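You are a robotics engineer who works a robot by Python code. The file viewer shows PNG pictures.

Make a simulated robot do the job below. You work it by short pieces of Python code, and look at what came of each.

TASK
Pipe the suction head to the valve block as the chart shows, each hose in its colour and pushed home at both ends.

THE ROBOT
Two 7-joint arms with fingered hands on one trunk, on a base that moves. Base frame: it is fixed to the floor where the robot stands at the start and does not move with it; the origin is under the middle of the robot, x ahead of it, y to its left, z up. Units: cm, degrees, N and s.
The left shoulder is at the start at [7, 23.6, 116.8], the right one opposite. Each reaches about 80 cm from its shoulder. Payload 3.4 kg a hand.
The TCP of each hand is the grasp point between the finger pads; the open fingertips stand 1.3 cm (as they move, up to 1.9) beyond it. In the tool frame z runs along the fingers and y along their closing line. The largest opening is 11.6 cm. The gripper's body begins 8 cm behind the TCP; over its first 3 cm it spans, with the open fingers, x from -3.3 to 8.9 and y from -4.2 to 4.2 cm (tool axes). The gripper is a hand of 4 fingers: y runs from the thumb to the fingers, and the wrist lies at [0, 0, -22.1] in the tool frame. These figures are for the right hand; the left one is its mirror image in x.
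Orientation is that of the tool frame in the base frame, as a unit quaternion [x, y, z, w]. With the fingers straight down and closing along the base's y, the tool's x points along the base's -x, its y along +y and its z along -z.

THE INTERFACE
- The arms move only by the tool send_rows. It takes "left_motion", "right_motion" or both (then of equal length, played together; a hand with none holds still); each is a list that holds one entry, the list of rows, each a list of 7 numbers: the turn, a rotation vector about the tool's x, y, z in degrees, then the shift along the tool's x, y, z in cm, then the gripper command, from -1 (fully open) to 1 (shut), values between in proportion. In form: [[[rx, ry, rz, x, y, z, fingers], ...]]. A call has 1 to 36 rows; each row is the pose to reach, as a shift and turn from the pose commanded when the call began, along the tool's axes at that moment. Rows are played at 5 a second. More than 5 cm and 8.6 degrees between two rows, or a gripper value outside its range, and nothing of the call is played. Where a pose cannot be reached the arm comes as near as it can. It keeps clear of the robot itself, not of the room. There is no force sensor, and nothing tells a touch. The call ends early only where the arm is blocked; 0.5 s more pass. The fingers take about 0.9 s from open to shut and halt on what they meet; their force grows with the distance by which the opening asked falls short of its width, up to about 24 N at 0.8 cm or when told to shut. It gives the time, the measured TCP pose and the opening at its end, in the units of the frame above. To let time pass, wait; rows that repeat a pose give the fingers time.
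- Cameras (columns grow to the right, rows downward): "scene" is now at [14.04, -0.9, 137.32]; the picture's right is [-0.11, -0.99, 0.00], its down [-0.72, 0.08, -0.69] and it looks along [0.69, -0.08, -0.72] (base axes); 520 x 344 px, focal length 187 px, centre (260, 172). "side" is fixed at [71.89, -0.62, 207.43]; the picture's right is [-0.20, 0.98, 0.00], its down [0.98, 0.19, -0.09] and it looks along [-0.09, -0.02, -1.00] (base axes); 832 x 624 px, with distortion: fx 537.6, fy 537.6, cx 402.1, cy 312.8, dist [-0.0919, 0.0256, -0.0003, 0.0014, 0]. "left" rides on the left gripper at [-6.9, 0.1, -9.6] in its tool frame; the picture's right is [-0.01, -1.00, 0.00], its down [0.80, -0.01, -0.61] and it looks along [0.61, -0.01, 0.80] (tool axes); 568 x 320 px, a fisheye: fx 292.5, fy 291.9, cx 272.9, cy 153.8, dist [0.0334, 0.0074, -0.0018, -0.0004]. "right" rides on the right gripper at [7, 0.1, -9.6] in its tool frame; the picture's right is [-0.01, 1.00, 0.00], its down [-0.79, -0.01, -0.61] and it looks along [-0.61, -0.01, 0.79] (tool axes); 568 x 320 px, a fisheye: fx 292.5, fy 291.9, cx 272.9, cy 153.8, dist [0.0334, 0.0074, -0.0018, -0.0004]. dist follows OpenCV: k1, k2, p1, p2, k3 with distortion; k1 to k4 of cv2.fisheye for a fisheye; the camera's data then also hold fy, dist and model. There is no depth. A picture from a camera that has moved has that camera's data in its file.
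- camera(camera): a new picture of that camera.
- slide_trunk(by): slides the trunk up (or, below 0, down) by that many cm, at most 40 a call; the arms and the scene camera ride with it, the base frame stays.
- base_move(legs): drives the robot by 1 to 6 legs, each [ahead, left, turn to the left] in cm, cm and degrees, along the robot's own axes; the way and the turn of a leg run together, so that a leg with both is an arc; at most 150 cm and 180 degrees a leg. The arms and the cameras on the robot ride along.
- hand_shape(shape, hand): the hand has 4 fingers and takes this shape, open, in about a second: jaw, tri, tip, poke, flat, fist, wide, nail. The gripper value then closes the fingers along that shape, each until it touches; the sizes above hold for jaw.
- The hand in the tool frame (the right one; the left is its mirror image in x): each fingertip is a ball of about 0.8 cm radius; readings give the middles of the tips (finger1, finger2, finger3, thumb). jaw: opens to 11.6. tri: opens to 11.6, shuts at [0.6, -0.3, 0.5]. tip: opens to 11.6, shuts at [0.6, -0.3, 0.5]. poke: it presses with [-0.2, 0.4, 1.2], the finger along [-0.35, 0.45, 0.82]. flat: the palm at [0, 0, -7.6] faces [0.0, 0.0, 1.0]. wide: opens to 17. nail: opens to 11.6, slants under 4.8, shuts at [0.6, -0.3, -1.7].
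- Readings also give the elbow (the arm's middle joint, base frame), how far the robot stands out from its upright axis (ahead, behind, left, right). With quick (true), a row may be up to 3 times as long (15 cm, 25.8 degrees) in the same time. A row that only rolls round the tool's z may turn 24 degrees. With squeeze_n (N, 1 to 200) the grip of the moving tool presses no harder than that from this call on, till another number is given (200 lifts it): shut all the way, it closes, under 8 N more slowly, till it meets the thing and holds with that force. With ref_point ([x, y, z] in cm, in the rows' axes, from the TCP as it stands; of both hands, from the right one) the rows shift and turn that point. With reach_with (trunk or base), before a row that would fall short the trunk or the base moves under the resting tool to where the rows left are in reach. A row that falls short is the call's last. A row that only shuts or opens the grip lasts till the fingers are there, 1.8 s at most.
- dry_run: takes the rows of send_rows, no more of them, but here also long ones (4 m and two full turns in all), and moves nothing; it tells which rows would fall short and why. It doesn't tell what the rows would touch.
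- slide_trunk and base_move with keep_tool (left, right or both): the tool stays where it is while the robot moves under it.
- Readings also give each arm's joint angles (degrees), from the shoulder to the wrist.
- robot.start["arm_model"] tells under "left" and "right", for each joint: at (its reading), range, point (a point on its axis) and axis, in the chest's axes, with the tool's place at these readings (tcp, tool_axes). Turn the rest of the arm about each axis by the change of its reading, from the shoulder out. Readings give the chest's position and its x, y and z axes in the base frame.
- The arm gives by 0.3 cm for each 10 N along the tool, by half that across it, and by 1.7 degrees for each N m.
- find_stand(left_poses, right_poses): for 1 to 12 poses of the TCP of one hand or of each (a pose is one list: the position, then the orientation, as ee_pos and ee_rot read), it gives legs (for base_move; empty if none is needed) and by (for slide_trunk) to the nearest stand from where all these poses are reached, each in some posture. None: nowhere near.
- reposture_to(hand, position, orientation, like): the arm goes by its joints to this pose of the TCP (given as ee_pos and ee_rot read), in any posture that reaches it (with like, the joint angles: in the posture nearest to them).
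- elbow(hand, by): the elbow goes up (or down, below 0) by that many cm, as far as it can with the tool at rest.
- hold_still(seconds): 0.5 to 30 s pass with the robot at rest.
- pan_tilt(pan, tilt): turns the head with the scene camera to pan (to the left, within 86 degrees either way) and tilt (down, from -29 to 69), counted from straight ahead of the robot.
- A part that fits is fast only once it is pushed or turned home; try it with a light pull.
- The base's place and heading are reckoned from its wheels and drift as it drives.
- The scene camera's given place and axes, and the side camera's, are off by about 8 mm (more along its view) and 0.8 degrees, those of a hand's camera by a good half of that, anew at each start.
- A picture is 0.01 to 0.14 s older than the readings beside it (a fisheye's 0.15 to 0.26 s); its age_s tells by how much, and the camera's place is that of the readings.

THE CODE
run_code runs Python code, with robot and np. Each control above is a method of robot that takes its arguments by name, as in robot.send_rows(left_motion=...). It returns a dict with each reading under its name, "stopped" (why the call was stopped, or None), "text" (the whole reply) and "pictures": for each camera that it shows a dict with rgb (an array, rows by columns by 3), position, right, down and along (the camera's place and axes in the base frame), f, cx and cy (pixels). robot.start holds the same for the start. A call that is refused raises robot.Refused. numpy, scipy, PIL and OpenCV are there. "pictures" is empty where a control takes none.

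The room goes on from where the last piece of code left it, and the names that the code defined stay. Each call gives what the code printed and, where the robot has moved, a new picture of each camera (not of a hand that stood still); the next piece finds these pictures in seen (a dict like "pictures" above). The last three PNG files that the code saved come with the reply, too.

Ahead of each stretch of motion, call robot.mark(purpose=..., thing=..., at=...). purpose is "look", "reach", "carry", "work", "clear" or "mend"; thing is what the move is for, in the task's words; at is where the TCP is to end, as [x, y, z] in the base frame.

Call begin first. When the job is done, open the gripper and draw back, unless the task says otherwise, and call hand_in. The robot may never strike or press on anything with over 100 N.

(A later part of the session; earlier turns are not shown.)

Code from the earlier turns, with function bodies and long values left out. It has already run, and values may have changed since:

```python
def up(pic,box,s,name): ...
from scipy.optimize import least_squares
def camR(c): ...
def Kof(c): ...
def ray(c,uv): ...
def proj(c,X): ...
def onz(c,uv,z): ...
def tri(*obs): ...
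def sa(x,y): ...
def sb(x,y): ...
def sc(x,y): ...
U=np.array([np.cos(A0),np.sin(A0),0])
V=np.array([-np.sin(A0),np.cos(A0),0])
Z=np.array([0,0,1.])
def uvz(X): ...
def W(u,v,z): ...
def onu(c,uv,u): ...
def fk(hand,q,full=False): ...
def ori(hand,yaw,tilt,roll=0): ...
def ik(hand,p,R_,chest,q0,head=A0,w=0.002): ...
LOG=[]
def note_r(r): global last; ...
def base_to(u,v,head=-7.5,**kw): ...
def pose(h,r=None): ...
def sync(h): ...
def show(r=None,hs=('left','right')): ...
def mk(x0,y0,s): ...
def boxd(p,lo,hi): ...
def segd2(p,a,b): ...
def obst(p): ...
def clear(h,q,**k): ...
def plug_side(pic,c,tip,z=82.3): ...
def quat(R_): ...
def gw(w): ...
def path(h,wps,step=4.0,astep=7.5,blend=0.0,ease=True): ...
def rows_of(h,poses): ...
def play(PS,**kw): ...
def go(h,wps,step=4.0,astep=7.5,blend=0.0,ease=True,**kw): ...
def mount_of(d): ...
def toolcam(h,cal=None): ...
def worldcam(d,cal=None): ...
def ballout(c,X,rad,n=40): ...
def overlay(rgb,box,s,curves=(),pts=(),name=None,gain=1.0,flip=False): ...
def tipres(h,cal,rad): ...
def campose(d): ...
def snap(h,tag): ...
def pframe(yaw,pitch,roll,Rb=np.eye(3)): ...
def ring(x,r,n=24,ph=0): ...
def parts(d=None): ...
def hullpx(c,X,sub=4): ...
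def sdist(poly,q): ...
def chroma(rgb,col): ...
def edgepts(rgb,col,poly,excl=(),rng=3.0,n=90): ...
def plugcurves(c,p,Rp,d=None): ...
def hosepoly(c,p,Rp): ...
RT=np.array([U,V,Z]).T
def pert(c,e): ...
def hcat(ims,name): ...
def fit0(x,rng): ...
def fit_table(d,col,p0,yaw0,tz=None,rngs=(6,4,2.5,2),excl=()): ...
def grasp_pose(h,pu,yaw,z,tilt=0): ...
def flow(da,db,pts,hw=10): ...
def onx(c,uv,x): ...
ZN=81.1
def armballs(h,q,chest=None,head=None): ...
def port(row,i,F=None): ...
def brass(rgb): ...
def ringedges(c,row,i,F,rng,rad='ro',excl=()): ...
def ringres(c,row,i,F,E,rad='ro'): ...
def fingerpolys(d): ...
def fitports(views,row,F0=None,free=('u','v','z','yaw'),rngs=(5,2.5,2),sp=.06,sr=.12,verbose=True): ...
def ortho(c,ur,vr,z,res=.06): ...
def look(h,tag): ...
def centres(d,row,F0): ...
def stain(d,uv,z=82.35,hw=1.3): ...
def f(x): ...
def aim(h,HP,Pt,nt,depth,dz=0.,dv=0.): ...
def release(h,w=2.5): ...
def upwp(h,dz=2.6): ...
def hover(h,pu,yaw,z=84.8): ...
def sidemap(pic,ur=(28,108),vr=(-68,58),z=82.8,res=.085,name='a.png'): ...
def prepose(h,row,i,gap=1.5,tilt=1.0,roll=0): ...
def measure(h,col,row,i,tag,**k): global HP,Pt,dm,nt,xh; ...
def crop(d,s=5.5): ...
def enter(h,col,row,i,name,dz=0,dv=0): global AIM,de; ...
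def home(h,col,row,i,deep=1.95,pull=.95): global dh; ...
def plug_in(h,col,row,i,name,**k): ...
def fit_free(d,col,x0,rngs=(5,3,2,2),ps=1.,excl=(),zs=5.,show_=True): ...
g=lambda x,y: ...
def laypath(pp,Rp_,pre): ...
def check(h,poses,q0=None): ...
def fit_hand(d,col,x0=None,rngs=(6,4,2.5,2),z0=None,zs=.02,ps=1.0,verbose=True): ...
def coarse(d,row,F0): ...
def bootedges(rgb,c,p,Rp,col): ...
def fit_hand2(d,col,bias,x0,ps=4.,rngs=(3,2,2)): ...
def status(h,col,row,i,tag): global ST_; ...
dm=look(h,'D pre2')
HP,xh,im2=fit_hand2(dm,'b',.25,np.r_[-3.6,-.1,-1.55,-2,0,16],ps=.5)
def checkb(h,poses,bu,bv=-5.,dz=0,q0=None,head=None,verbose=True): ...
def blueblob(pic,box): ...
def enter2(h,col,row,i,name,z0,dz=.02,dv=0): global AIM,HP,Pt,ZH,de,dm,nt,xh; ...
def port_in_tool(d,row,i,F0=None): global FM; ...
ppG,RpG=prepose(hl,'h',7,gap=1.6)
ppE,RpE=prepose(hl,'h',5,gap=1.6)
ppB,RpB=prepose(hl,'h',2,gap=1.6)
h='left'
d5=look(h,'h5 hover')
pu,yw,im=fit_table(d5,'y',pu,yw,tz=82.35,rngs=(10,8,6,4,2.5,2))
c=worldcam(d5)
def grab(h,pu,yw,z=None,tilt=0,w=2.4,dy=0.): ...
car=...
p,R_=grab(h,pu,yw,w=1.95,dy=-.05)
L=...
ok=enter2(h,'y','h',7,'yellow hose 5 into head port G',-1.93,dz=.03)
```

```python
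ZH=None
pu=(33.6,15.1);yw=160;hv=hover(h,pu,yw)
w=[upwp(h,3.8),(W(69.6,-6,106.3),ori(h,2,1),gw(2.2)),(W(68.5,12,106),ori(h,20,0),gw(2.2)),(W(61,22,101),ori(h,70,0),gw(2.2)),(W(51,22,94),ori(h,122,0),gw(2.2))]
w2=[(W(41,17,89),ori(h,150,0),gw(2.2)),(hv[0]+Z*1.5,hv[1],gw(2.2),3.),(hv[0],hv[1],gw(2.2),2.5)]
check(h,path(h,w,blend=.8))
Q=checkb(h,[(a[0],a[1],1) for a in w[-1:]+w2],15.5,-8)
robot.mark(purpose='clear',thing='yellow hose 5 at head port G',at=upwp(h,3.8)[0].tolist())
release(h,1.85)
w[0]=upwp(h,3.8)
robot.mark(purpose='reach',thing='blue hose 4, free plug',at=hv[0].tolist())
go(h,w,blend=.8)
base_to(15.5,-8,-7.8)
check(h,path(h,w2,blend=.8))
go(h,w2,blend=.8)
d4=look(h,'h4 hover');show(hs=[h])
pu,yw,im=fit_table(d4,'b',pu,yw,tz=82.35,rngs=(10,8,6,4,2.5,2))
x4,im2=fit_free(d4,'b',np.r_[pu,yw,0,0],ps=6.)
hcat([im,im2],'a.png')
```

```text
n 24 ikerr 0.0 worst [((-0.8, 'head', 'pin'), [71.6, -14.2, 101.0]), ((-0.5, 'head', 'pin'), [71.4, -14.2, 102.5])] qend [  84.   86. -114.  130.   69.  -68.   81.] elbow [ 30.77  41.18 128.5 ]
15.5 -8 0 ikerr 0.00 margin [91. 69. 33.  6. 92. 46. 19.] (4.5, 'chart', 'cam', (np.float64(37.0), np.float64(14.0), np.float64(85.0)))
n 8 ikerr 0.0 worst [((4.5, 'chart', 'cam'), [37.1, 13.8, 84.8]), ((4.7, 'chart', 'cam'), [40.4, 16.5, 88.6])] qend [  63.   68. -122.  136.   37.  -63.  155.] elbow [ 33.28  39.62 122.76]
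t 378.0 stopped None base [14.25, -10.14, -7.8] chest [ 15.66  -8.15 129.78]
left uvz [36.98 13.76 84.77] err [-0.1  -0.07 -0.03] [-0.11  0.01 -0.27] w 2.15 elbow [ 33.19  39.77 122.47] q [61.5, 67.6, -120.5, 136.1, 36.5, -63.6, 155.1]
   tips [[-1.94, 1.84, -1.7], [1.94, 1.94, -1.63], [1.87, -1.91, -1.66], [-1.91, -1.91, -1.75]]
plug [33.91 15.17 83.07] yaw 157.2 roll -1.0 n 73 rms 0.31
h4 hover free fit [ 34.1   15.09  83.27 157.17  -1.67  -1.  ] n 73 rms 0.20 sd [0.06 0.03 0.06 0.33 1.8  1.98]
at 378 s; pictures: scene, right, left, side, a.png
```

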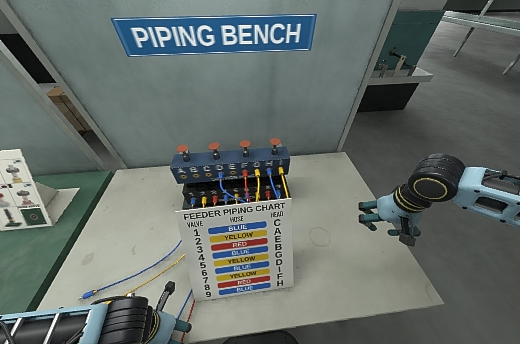

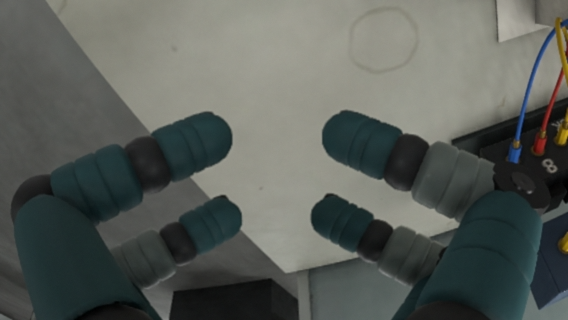

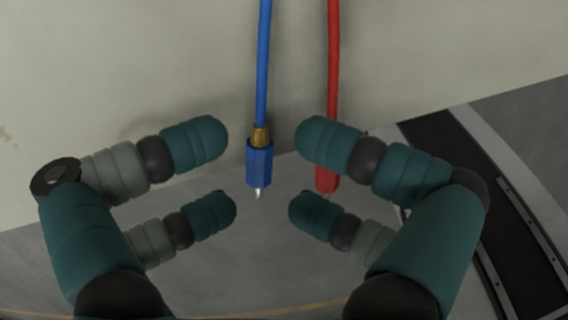

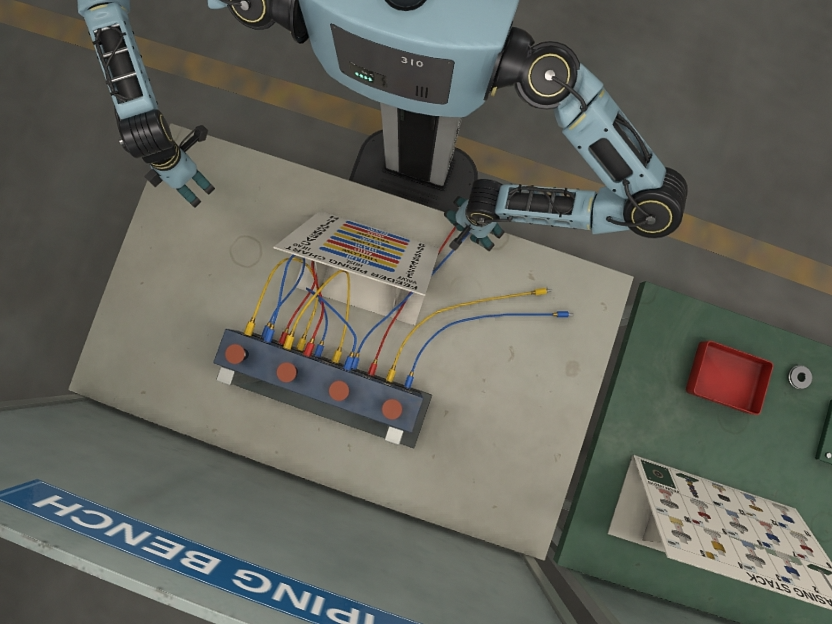

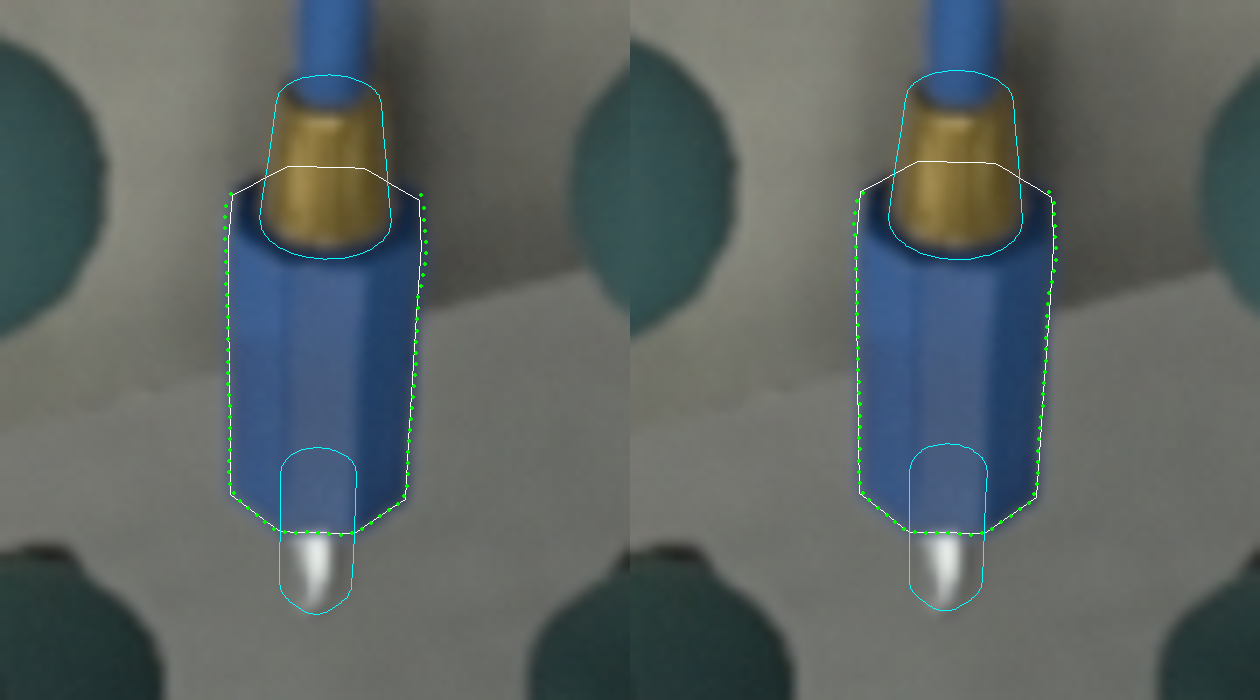

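```python
c=worldcam(d4);p,R_=grasp_pose(h,pu,yw,ZN)
for px in [(333,20),(333,70),(332,110),(327,180)]:
    X=onz(c,px,82.65);print(px,uvz(X),'tool',(R_.T@(X-p)).round(2))
for px in [(265,20),(263,70),(261,115)]:
    X=onz(c,px,82.8);print('own',px,uvz(X),'tool',(R_.T@(X-p)).round(2))
car=[(p+Z*2.4,R_,1.,.9),(W(43,18,86.5),ori(h,143,0),1.,3.),(W(53,23,91),ori(h,108,0),1.,3.5),(W(63,22,98),ori(h,60,0),1.,3.5),(W(69,15,102),ori(h,15,1),1.,3.5),(ppB+Z*1.2+V*3,RpB,1.,2.5),(ppB,RpB,1.,1.5)]
check(h,path(h,[(p,R_,1.)]+car,blend=.8)+[(ppB+U*3.8,RpB,1)])
checkb(h,path(h,[(p,R_,1.)]+car,blend=.8),15.66,-8.15);
```

```text
(333, 20) [40.77  9.15 82.65] tool [-4.96 -2.9  -1.55]
(333, 70) [38.55  9.74 82.65] tool [-2.67 -3.21 -1.55]
(332, 110) [36.53 10.29 82.65] tool [-0.6  -3.48 -1.55]
(327, 180) [32.1  11.61 82.65] tool [ 4.   -3.99 -1.55]
own (265, 20) [41.7  11.84 82.8 ] tool [-4.78 -0.06 -1.7 ]
own (263, 70) [39.63 12.7  82.8 ] tool [-2.53 -0.06 -1.7 ]
own (261, 115) [37.51 13.61 82.8 ] tool [-0.22 -0.05 -1.7 ]
n 30 ikerr 0.0 worst [((-2.6, 'head', 'pin'), [73.4, 6.8, 100.4]), ((1.2, 'head', 'pin'), [69.6, 6.8, 100.4])] qend [  89.   24. -102.   65.   94.  -77.  -50.] elbow [ 48.59  23.93 128.63]
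15.66 -8.15 0 ikerr 0.00 margin [78. 54. 26. 11. 72. 37. 17.] (1.4, 'chart', 'cam', (np.float64(70.0), np.float64(7.0), np.float64(100.0)))
at 378 s; pictures: none, as the robot has not moved
```

```python
p,R_=grab(h,pu,yw,w=2.2)
car=[(p+Z*2.4,R_,1.,.9),(W(42.5,19.5,88),ori(h,140,0),1.,3.),(W(52.5,25.5,94),ori(h,108,0),1.,3.5),(W(63,23,99.5),ori(h,60,0),1.,3.5),(W(69,15,102),ori(h,15,1),1.,3.5),(ppB+Z*1.2+V*3,RpB,1.,2.5),(ppB,RpB,1.,1.5)]
check(h,path(h,car,blend=.8))
robot.mark(purpose='carry',thing='blue hose 4 to head port B',at=ppB.tolist())
go(h,car,blend=.8)
measure(h,'b','h',2,'B pre')
for b in (.3,.45): H2,x2,im2=fit_hand2(dm,'b',b,xh,ps=.5)
L=[d for d in LOG if d['h']=='left' and (d['tag'].startswith('pre') or d['tag'].endswith('pre')) and d['tag']!='pressed'][-5:]
hcat([overlay(d['pic']['rgb'],(238,160,292,270),5.5,gain=1.6) for d in L],'b.png');print([d['tag'] for d in L])
```

```text
shut: err [-0.13 -0.04  0.23] tips [[-1.91, 0.85, -1.58], [1.96, 1.5, -1.69], [1.84, -1.4, -1.68], [-1.82, -0.67, -1.56]]
n 28 ikerr 0.0 worst [((1.2, 'head', 'pin'), [69.6, 6.8, 100.4]), ((1.2, 'head', 'pin'), [69.6, 7.5, 100.7])] qend [ 86.  32. -97.  79.  88. -79. -42.] elbow [ 47.2   27.17 127.8 ]
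t 387.3 stopped None base [14.25, -10.14, -7.8] chest [ 15.84  -8.21 129.94]
left uvz [ 69.51   6.64 100.46] err [-0.12 -0.14  0.08] [-0.02 -0.38 -0.04] w 0.21 elbow [ 47.08  27.2  127.68] q [85.9, 32.1, -97.2, 81.0, 87.0, -79.2, -40.7]
   tips [[-1.88, 0.78, -1.7], [2.03, 1.32, -1.76], [1.92, -1.32, -1.76], [-1.86, -0.81, -1.64]]
in hand [ 3.63  0.   -1.95  0.54  0.57  0.84  0.39] n 65 rms 0.42 tip [ 5.08 -0.01 -1.96]
{'u': (np.float64(76.241), np.float64(0.045)), 'v': (np.float64(-5.763), np.float64(0.036)), 'zh': (np.float64(102.368), np.float64(0.061))} [(0, 1, 9), (0, 2, 35), (0, 3, 19), (0, 6, 27)] rms 0.28
[[-0.    0.   -0.    0.02 -0.08 -0.18]]
port in tool [ 6.79 -0.29 -1.81] [1.   0.   0.02] port-tip (uvz) [ 1.71  0.27 -0.12]
B pre [ 3.55  0.   -2.01  0.44  0.01  0.84] n 63 rms 0.33 tip [ 5.   -0.01 -2.01] sd [0.05 0.01 0.04 0.38 0.46 1.28]
B pre [ 3.63  0.   -1.95  0.51  0.16  0.51] n 63 rms 0.32 tip [ 5.08 -0.01 -1.95] sd [0.06 0.01 0.04 0.38 0.49 1.34]
['pre v5', 'pre v2', 'pre v1', 'G pre', 'B pre']
at 387 s; pictures: scene, left, side, a.png, b.png
```

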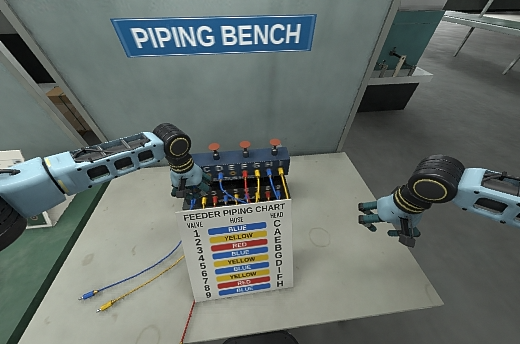

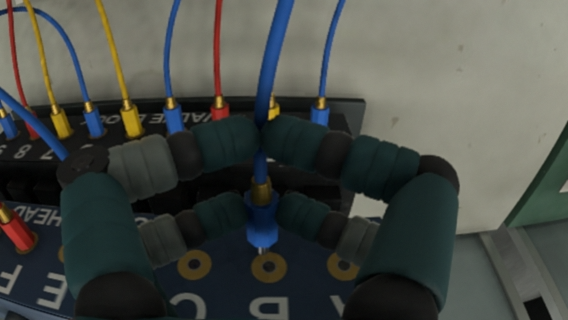

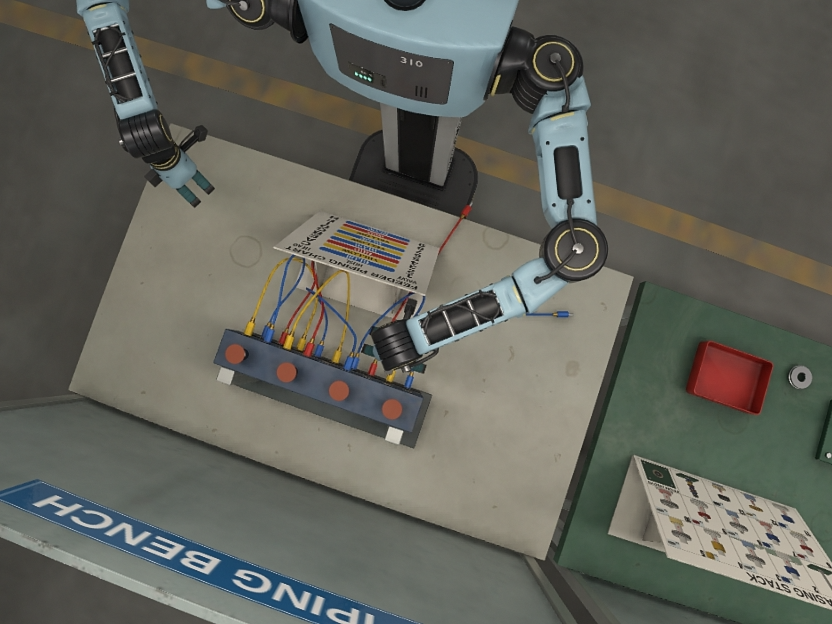

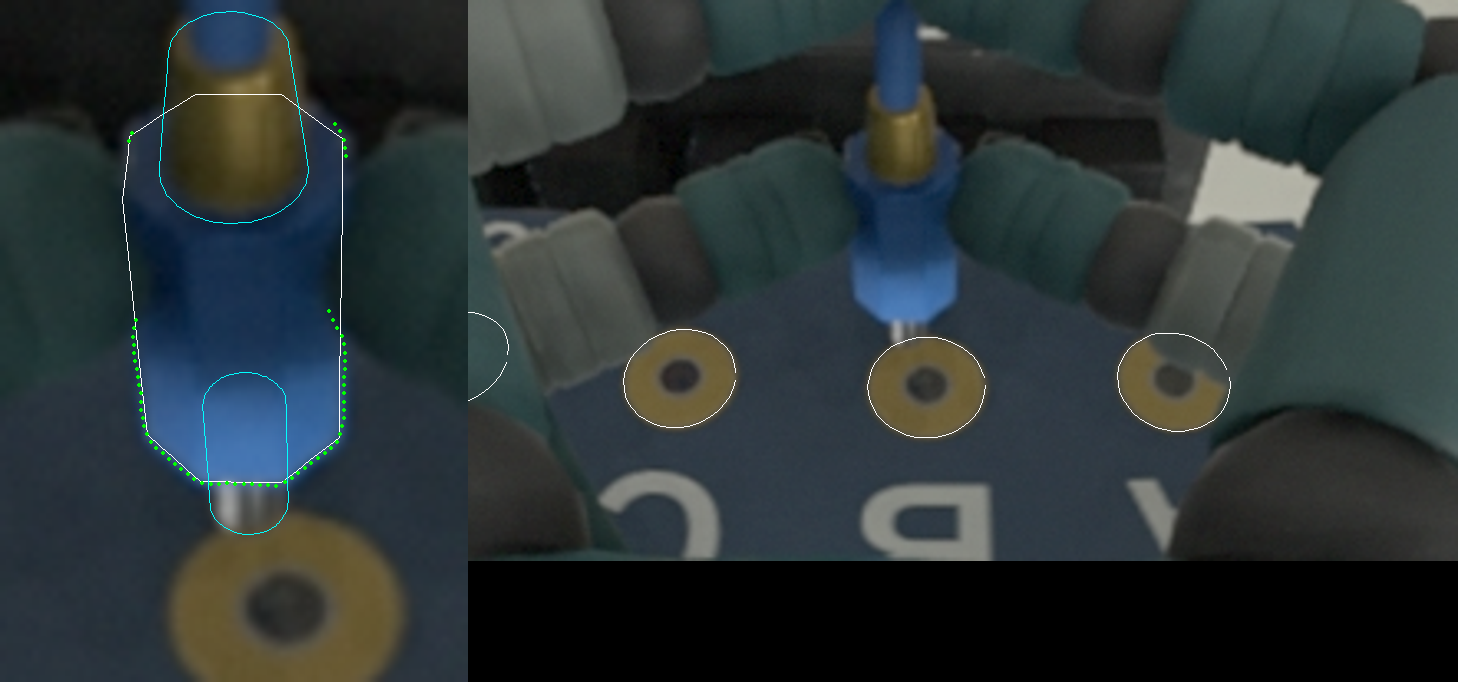

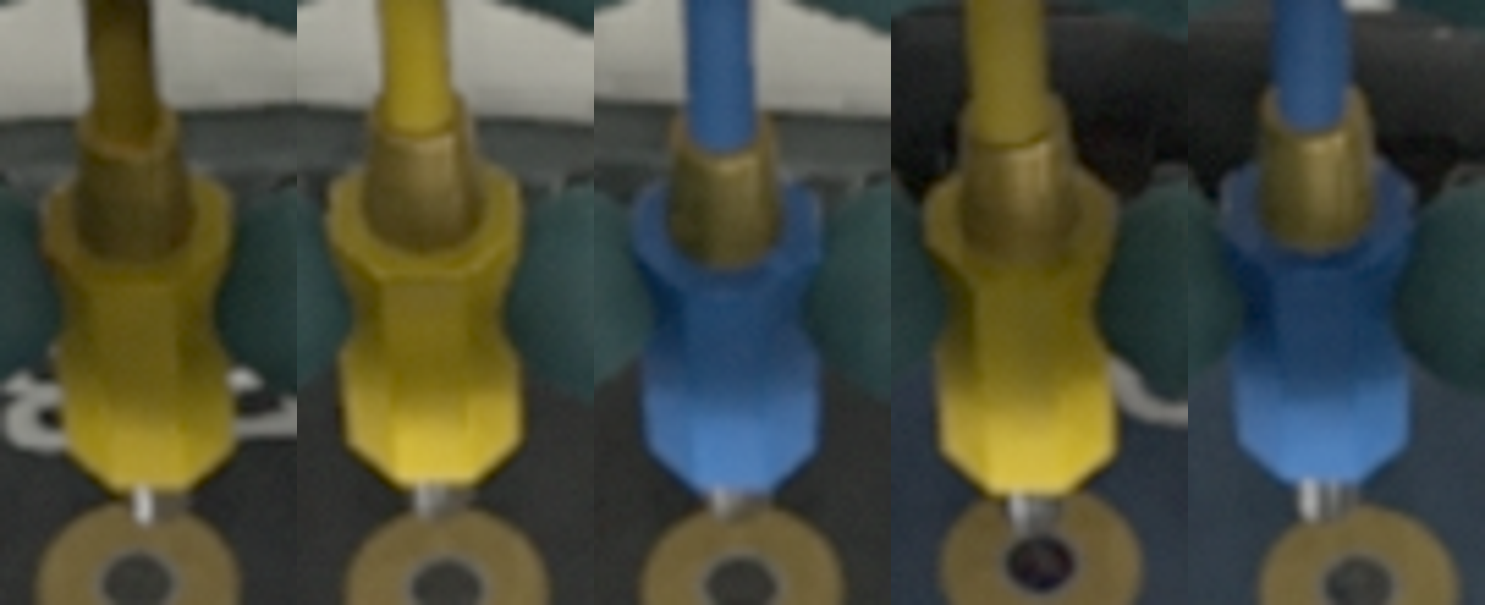

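```python
ok=enter2(h,'b','h',2,'blue hose 4 into head port B',-1.92,dz=.03)
print(ok)
if ok: home(h,'b','h',2,deep=2.05,pull=1.0)
sidemap(robot.camera(camera='side')['pictures']['side'],(26,82),(-5,52),res=.06,name='b.png')
```

```text
near: port-tip [ 0.31  0.02 -0.15] [(2, 24), (6, 21)] hand err [-0.06 -0.15  0.04] fit [ 3.63  0.   -1.95  0.68  0.79  1.2   0.49]
enter front [ 3.62  0.01 -1.93] yaw/pitch/roll/bias [0.09 0.27 0.03 0.49] port [ 4.51  0.02 -1.9 ] gap 0.90 shift 0.03 [(2, 7), (5, 6), (6, 17)] err [-0.26 -0.23  0.18] tips [[2.03, 1.32, -1.76], [1.92, -1.32, -1.76]]
True
pressed err [-0.6  -0.21  0.18]
pulled front [ 3.71 -0.01 -1.92] yaw/pitch/roll/bias [0.8  0.11 1.84 0.33] port [ 3.72 -0.08 -1.93] gap 0.00 shift 0.09 [(5, 13), (6, 13)] err [ 0.11 -0.23  0.08] tips [[1.89, 1.29, -1.72], [1.88, -1.28, -1.8]]
at 393 s; pictures: scene, left, side, a.png, b.png
```

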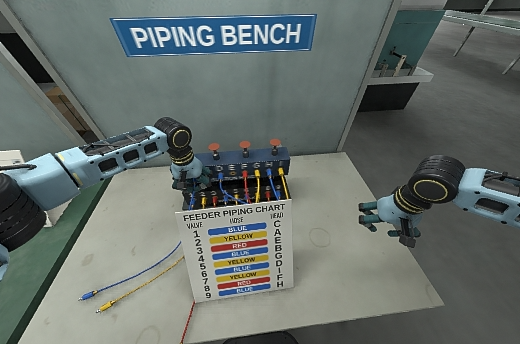

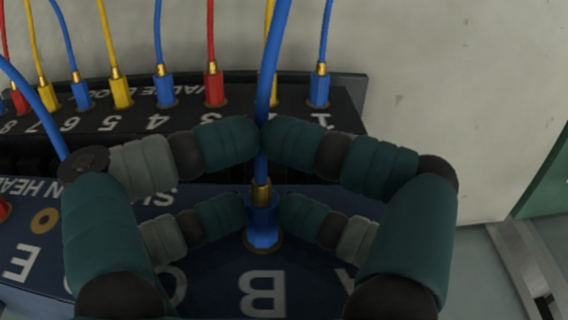

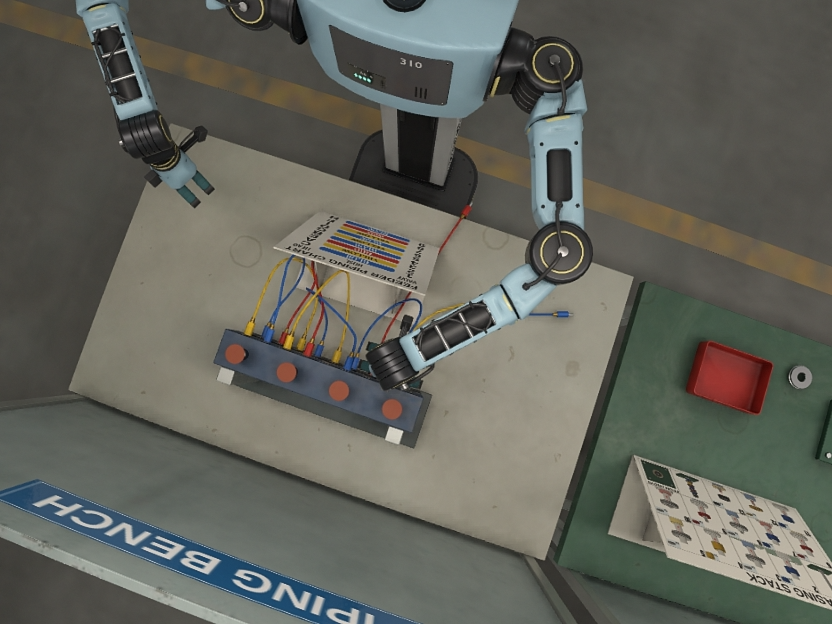

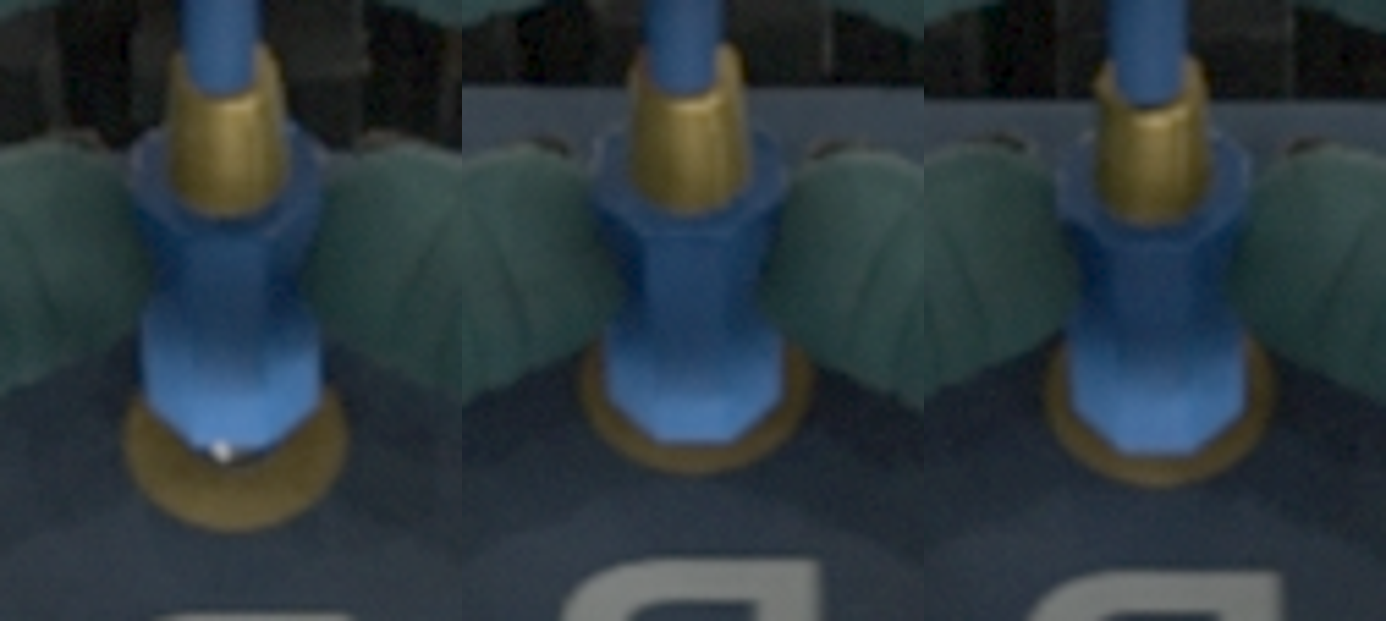

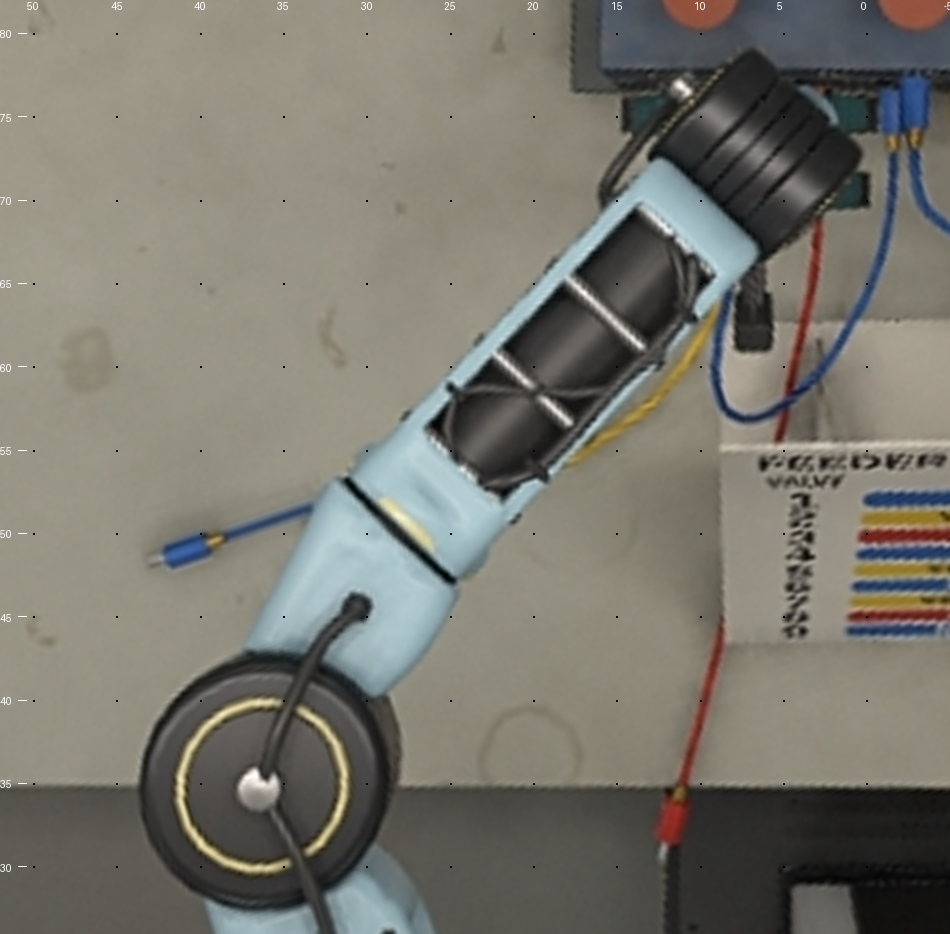

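```python
ZH=None
pu=(31.6,11.9);yw=166;hv=hover(h,pu,yw)
w=[upwp(h,3.2),(W(68.5,15,104.5),ori(h,15,0),gw(2.6)),(W(60,23,99),ori(h,70,0),gw(2.6)),(W(49,21,91.5),ori(h,122,0),gw(2.6)),(W(39.5,14.5,87),ori(h,156,0),gw(2.6),3.5),(hv[0],hv[1],gw(2.6),2.5)]
Q=checkb(h,path(h,w,blend=.8),15.8,-8.2);print(Q[-1].round(0))
robot.mark(purpose='clear',thing='blue hose 4 at head port B',at=upwp(h,3.2)[0].tolist())
release(h)
w[0]=upwp(h,3.2)
robot.mark(purpose='reach',thing='red hose 3, free plug',at=hv[0].tolist())
go(h,w,blend=.8)
d3=look(h,'h3 hover');show(hs=[h])
pu,yw,im=fit_table(d3,'r',pu,yw,tz=82.2,rngs=(12,10,8,6,4,2.5,2))
x3,im2=fit_free(d3,'r',np.r_[pu,yw,-5,0],ps=10.)
hcat([im,im2],'a.png')
```

```text
15.8 -8.2 0 ikerr 0.00 margin [81. 51. 35.  7. 75. 31.  7.] (0.7, 'head', 'knuckle', (np.float64(72.0), np.float64(7.0), np.float64(101.0)))
[  49.   63. -112.  137.   32.  -69.  165.]
t 401.0 stopped None base [14.25, -10.14, -7.8] chest [ 15.65  -8.23 129.95]
left uvz [35.01 10.88 85.  ] err [-0.18 -0.12  0.2 ] [-0.01 -0.23 -0.18] w 2.57 elbow [ 33.48  38.67 119.68] q [51.6, 62.8, -113.9, 137.6, 31.4, -69.7, 166.3]
   tips [[-1.9, 2.07, -1.79], [1.84, 2.11, -1.62], [1.93, -2.11, -1.73], [-1.88, -2.07, -1.73]]
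plug [31.77 11.62 82.88] yaw 165.1 roll -3.9 n 66 rms 0.32
h3 hover free fit [ 31.68  11.65  82.68 164.74 -10.33  -4.26] n 70 rms 0.20 sd [0.08 0.02 0.09 0.   1.71 2.2 ]
at 401 s; pictures: scene, left, side, a.png
```

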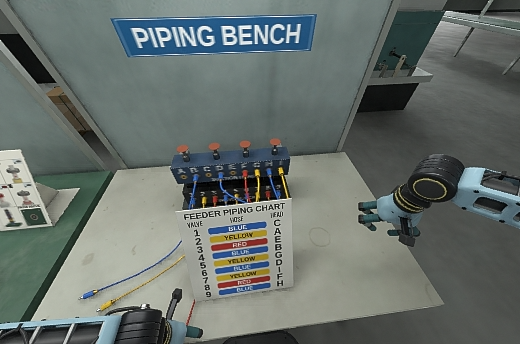

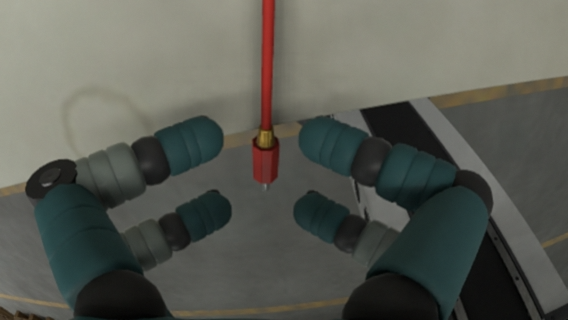

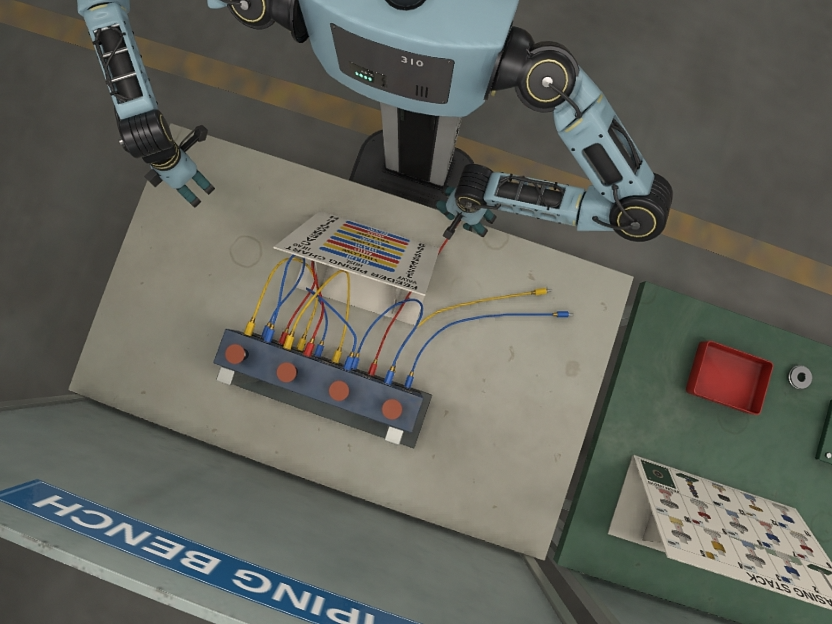

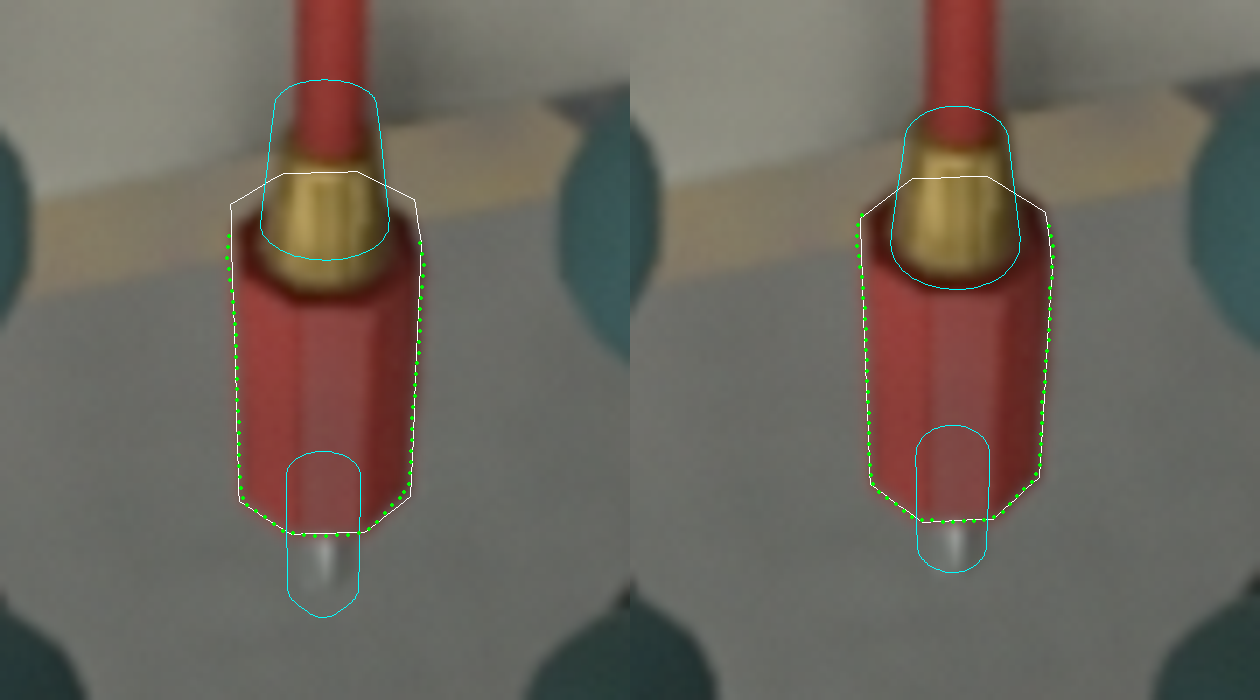

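```python
print([(i,d['tag']) for i,d in enumerate(LOG) if d['h']=='left'])
def fit_multi(ds,col,x0,bias=None,rngs=(5,3,2,2),ps=10.,zfix=None):
    cs=[worldcam(d) for d in ds];x=np.r_[x0,0.3 if bias is None else bias];mod=lambda x:(W(*x[:3]),pframe(x[3],x[4],x[5],RT))
    for rng in rngs:
        p,Rp=mod(x);Es=[edgepts(c['rgb'],col,hullpx(c,p+parts()['body']@Rp.T),[hosepoly(c,p,Rp),*fingerpolys(d)],rng) for c,d in zip(cs,ds)]
        def f(x):
            p,Rp=mod(x);r=[(sdist(hullpx(c,p+parts()['body']@Rp.T),E)-x[6])/.4 for c,E in zip(cs,Es) if len(E)]
            return np.r_[np.concatenate(r),x[5]/12,(x[4]-x0[4])/ps,(x[6]-(.3 if bias is None else bias))/(.5 if bias is None else .01),0 if zfix is None else (x[2]-zfix[0]*np.sin(np.radians(x[4]))-zfix[1])/.02]
        s=least_squares(f,x,loss='soft_l1');x=s.x
    print([d['tag'] for d in ds],x,[len(E) for E in Es],'rms %.2f'%(.4*np.sqrt(np.mean(s.fun[:-4]**2))))
    p,Rp=mod(x);ims=[]
    for c,E in zip(cs,Es):
        u=proj(c,p-1.2*Rp[:,0]).astype(int);ims.append(overlay(c['rgb'],(max(0,u[0]-35),u[1]-45,min(568,u[0]+35),u[1]+40),7,plugcurves(c,p,Rp),[(E,'lime')],gain=1.4))
    return x,ims
xa,i1=fit_multi([d3,d4],'r',x3)
xb,i2=fit_multi([d3,d4,d5],'r',xa[:6],rngs=(8,6,4,2,2))
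xc,i3=fit_multi([d3],'r',x3,zfix=(3.35,82.72))
xd,i4=fit_multi([d4,d5],'b',np.r_[33.91,15.17,83.05,157,0,0],rngs=(8,6,4,2,2))
hcat(i2,'a.png');hcat(i3+i4,'b.png')
```

```text
[(0, 'via'), (1, 'above r1'), (2, 'above r1 b'), (4, 'low r1'), (5, 'touch r1'), (6, 'touch r1 b'), (7, 'held r1'), (8, 'nail above r1'), (9, 'nail down'), (10, 'nail shut'), (11, 'nail lifted'), (12, 'way in'), (13, 'pre v3'), (14, 'pre v3 b'), (15, 'v3 -0.2'), (16, 'v3 .75'), (17, 'v3 home'), (18, 'v3 pull'), (19, 'v3 pull2'), (20, 'hover b1'), (21, 'pre v4'), (22, 'enter'), (23, 'pressed'), (24, 'pulled'), (25, 'hover y1'), (26, 'pre v5'), (27, 'enter'), (28, 'pressed'), (29, 'pulled'), (30, 'hover y2'), (31, 'pre v2'), (32, 'enter'), (33, 'pressed'), (34, 'pulled'), (35, 'hover b2'), (36, 'pre v1'), (37, 'enter'), (38, 'pressed'), (39, 'pulled'), (90, 'h5 hover'), (91, 'G pre'), (92, 'near'), (93, 'enter'), (94, 'pressed'), (95, 'pulled'), (96, 'h4 hover'), (97, 'B pre'), (98, 'near'), (99, 'enter'), (100, 'pressed'), (101, 'pulled'), (102, 'h3 hover')]
['h3 hover', 'h4 hover'] [ 31.15  11.8   82.04 164.65  -6.79  -6.46   0.45] [71, 38] rms 0.38
['h3 hover', 'h4 hover', 'h5 hover'] [ 31.42  11.74  82.37 164.62  -6.82  -6.46   0.16] [70, 36, 41] rms 0.54
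['h3 hover'] [ 31.31  11.76  82.23 164.74  -8.49  -3.97   0.49] [71] rms 0.24
['h4 hover', 'h5 hover'] [ 33.98  15.15  83.15 157.18   1.02  -2.83   0.16] [73, 70] rms 0.27
at 401 s; pictures: a.png, b.png
```

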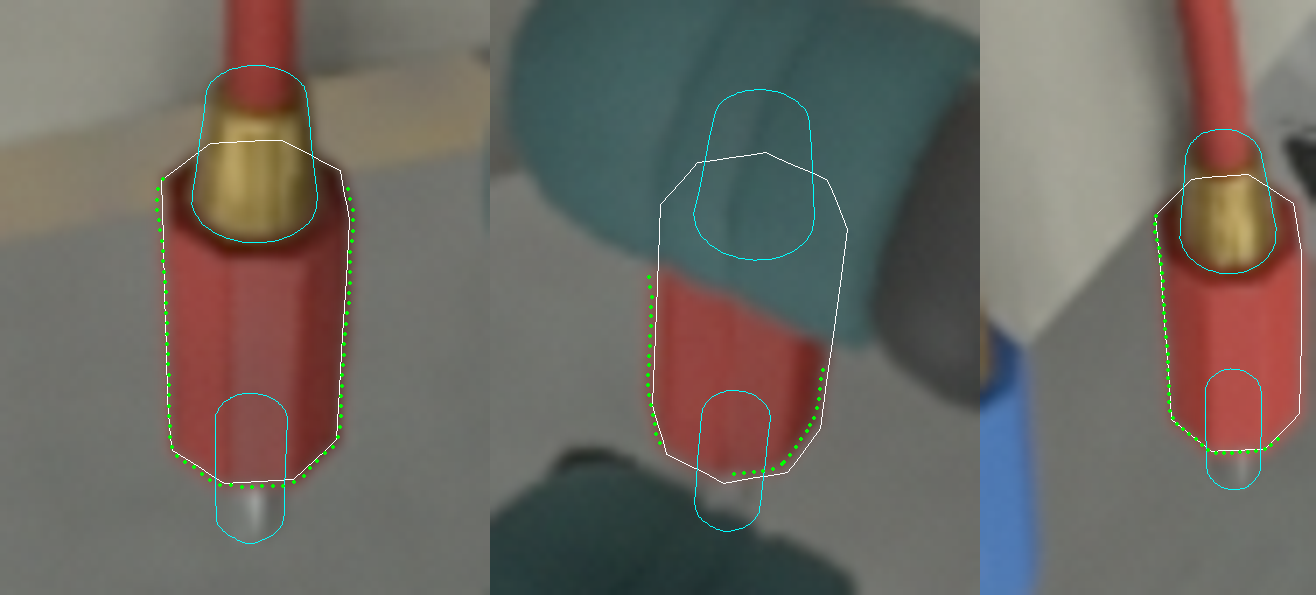

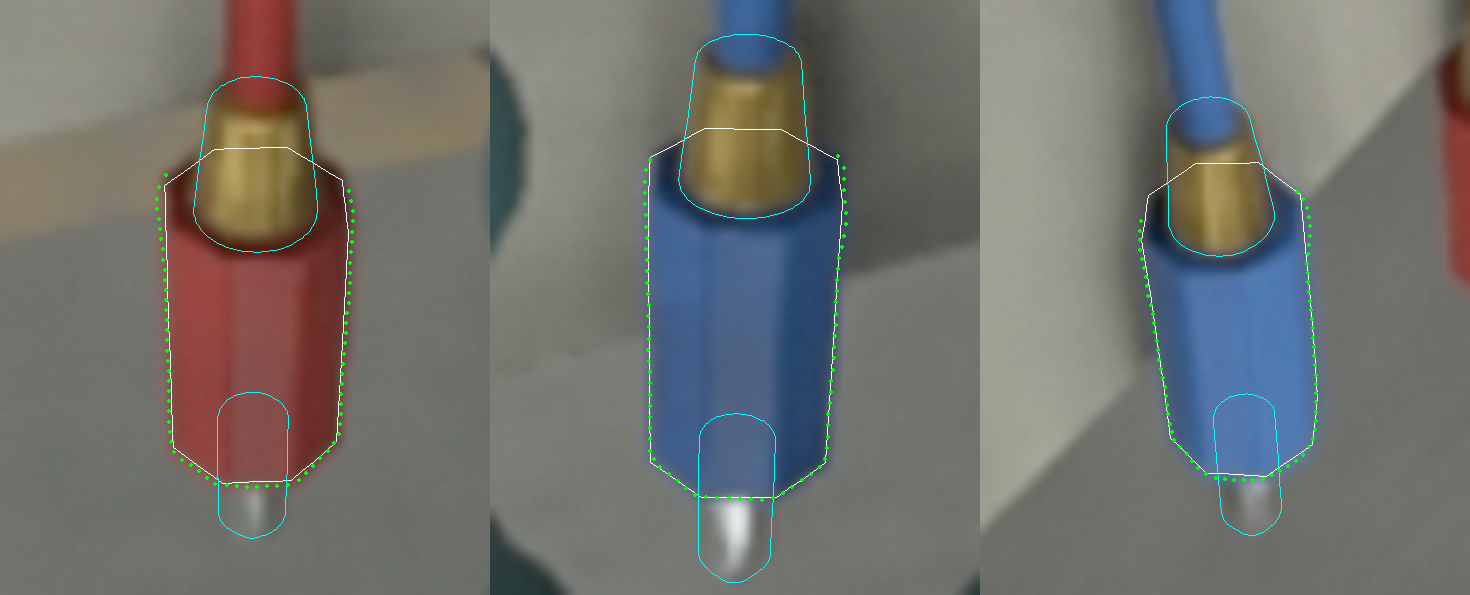

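```python
yw=164.7;f_=np.cos(np.radians(yw))*U+np.sin(np.radians(yw))*V
R3=ori(h,yw,-10);Xt=W(31.33,11.76,82.3)-1.78*f_
p3=Xt-R3@np.array([1.9,0,-1.72]);print(uvz(p3),'rear tips',uvz(p3+R3@np.array([-1.9,0,-1.72])),'front',uvz(p3+R3@np.array([1.9,0,-1.72])))
down=path(h,[(p3+Z*1.7,R3,gw(2.4),1.5),(p3,R3,gw(2.4),.6)],ease=False,astep=5)
car=[(p3+Z*1.8-f_*.6,R3,1.,.9),(W(41,16.5,87),ori(h,148,-3),1.,3.),(W(52,24,94),ori(h,108,0),1.,3.5),(W(63,21,100.5),ori(h,60,0),1.,3.5),(W(69,13,104.5),ori(h,15,1),1.,3.5),(W(69.4,1,105),ori(h,2,1),1.,3.),(ppE+Z*3.8+V*.5,RpE,1.,2.),(ppE,RpE,1.,1.3)]
Q=checkb(h,down,15.65,-8.23);print(Q.round(0))
Q=checkb(h,path(h,[(p3,R3,1.)]+car,blend=.8)+[(ppE+U*3.8,RpE,1)],15.65,-8.23);print(Q[:8].round(0),Q[-1].round(0))
print(robot.dry_run(left_motion=[rows_of(h,down+[(c_[0],c_[1],1.) for c_ in car]+[(ppE+U*3.8,RpE,1.)])])['text'][:700])
```

```text
[35.14 10.72 80.94] rear tips [36.66 10.3  82.96] front [33.05 11.29 82.3 ]
15.65 -8.23 0 ikerr 0.00 margin [107.  83.  31.   7. 141.  48.   0.] (5.8, 'chart', 'cam', (np.float64(35.0), np.float64(11.0), np.float64(81.0)))
[[  49.   64. -116.  137.   23.  -67.  169.]
 [  45.   64. -116.  136.   12.  -65.  172.]
 [  43.   63. -115.  134.   11.  -65.  172.]
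 [  42.   63. -114.  133.   11.  -64.  172.]
 [  41.   62. -114.  132.   10.  -64.  172.]]
15.65 -8.23 0 ikerr 0.00 margin [82. 25. 32.  7. 76. 29.  0.] (-0.5, 'head', 'knuckle', (np.float64(73.0), np.float64(-6.0), np.float64(100.0)))
[[  49.   63. -115.  136.   24.  -67.  168.]
 [  42.   63. -115.  133.   11.  -64.  172.]
 [  43.   63. -114.  134.   12.  -64.  172.]
 [  44.   65. -114.  135.   13.  -64.  170.]
 [  49.   69. -114.  136.   22.  -62.  159.]
 [  55.   73. -112.  137.   32.  -61.  145.]
 [  59.   76. -110.  135.   43.  -61.  132.]
 [  63.   79. -109.  134.   50.  -61.  118.]] [ 83.   2. -94.  47.  87. -82. -45.]
every row is in reach
left fingertips at the last pose, as now bent (base frame): [[69.6, -17.2, 102.3], [73.3, -17.7, 102.3], [73.9, -13.6, 102.3], [70.1, -13.0, 102.2]]
at 401 s; pictures: scene, side
```

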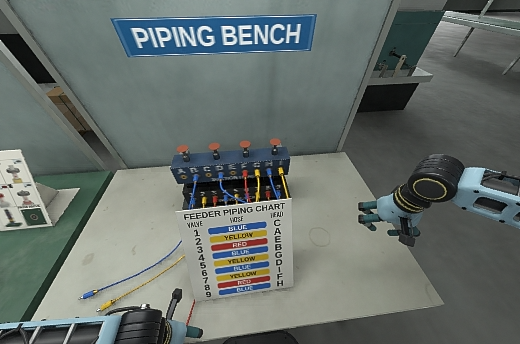

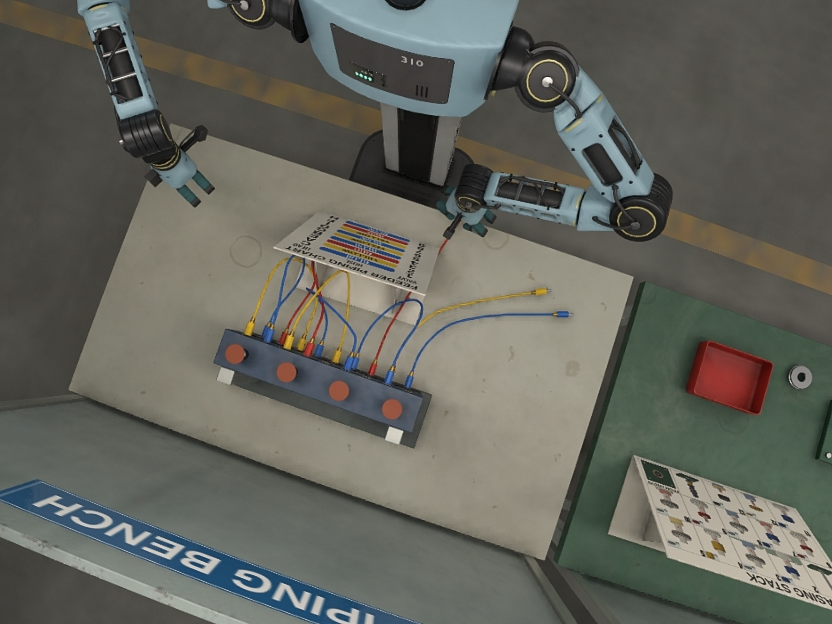

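```python
play({h:down+[down[-1]]})
d3b=look(h,'h3 down');show(hs=[h])
xe,i5=fit_multi([d3,d3b],'r',xc[:6],rngs=(8,6,4,2,2))
pp_,RR=pose(h);print('plug front in tool',RR.T@(W(*xe[:3])-pp_),'axis',RR.T@pframe(xe[3],xe[4],0,RT)[:,0])
hcat(i5,'a.png')
```

```text
t 402.9 stopped None base [14.25, -10.14, -7.8] chest [ 15.68  -8.12 129.68]
left uvz [35.03 10.57 80.96] err [-0.11 -0.15  0.02] [-0.08 -0.06 -0.14] w 2.48 elbow [ 29.48  38.89 116.97] q [31.7, 63.4, -104.4, 132.6, 9.5, -64.9, 167.7]
   tips [[-1.89, 1.99, -1.81], [1.86, 2.0, -1.66], [1.92, -1.95, -1.82], [-1.88, -2.07, -1.73]]
['h3 hover', 'h3 down'] [ 31.66  11.67  82.69 164.66  -8.92  -5.53  -0.31] [71, 72] rms 0.28
plug front in tool [ 3.18  0.16 -2.33] axis [ 1.   -0.   -0.02]
at 403 s; pictures: scene, left, side, a.png
```

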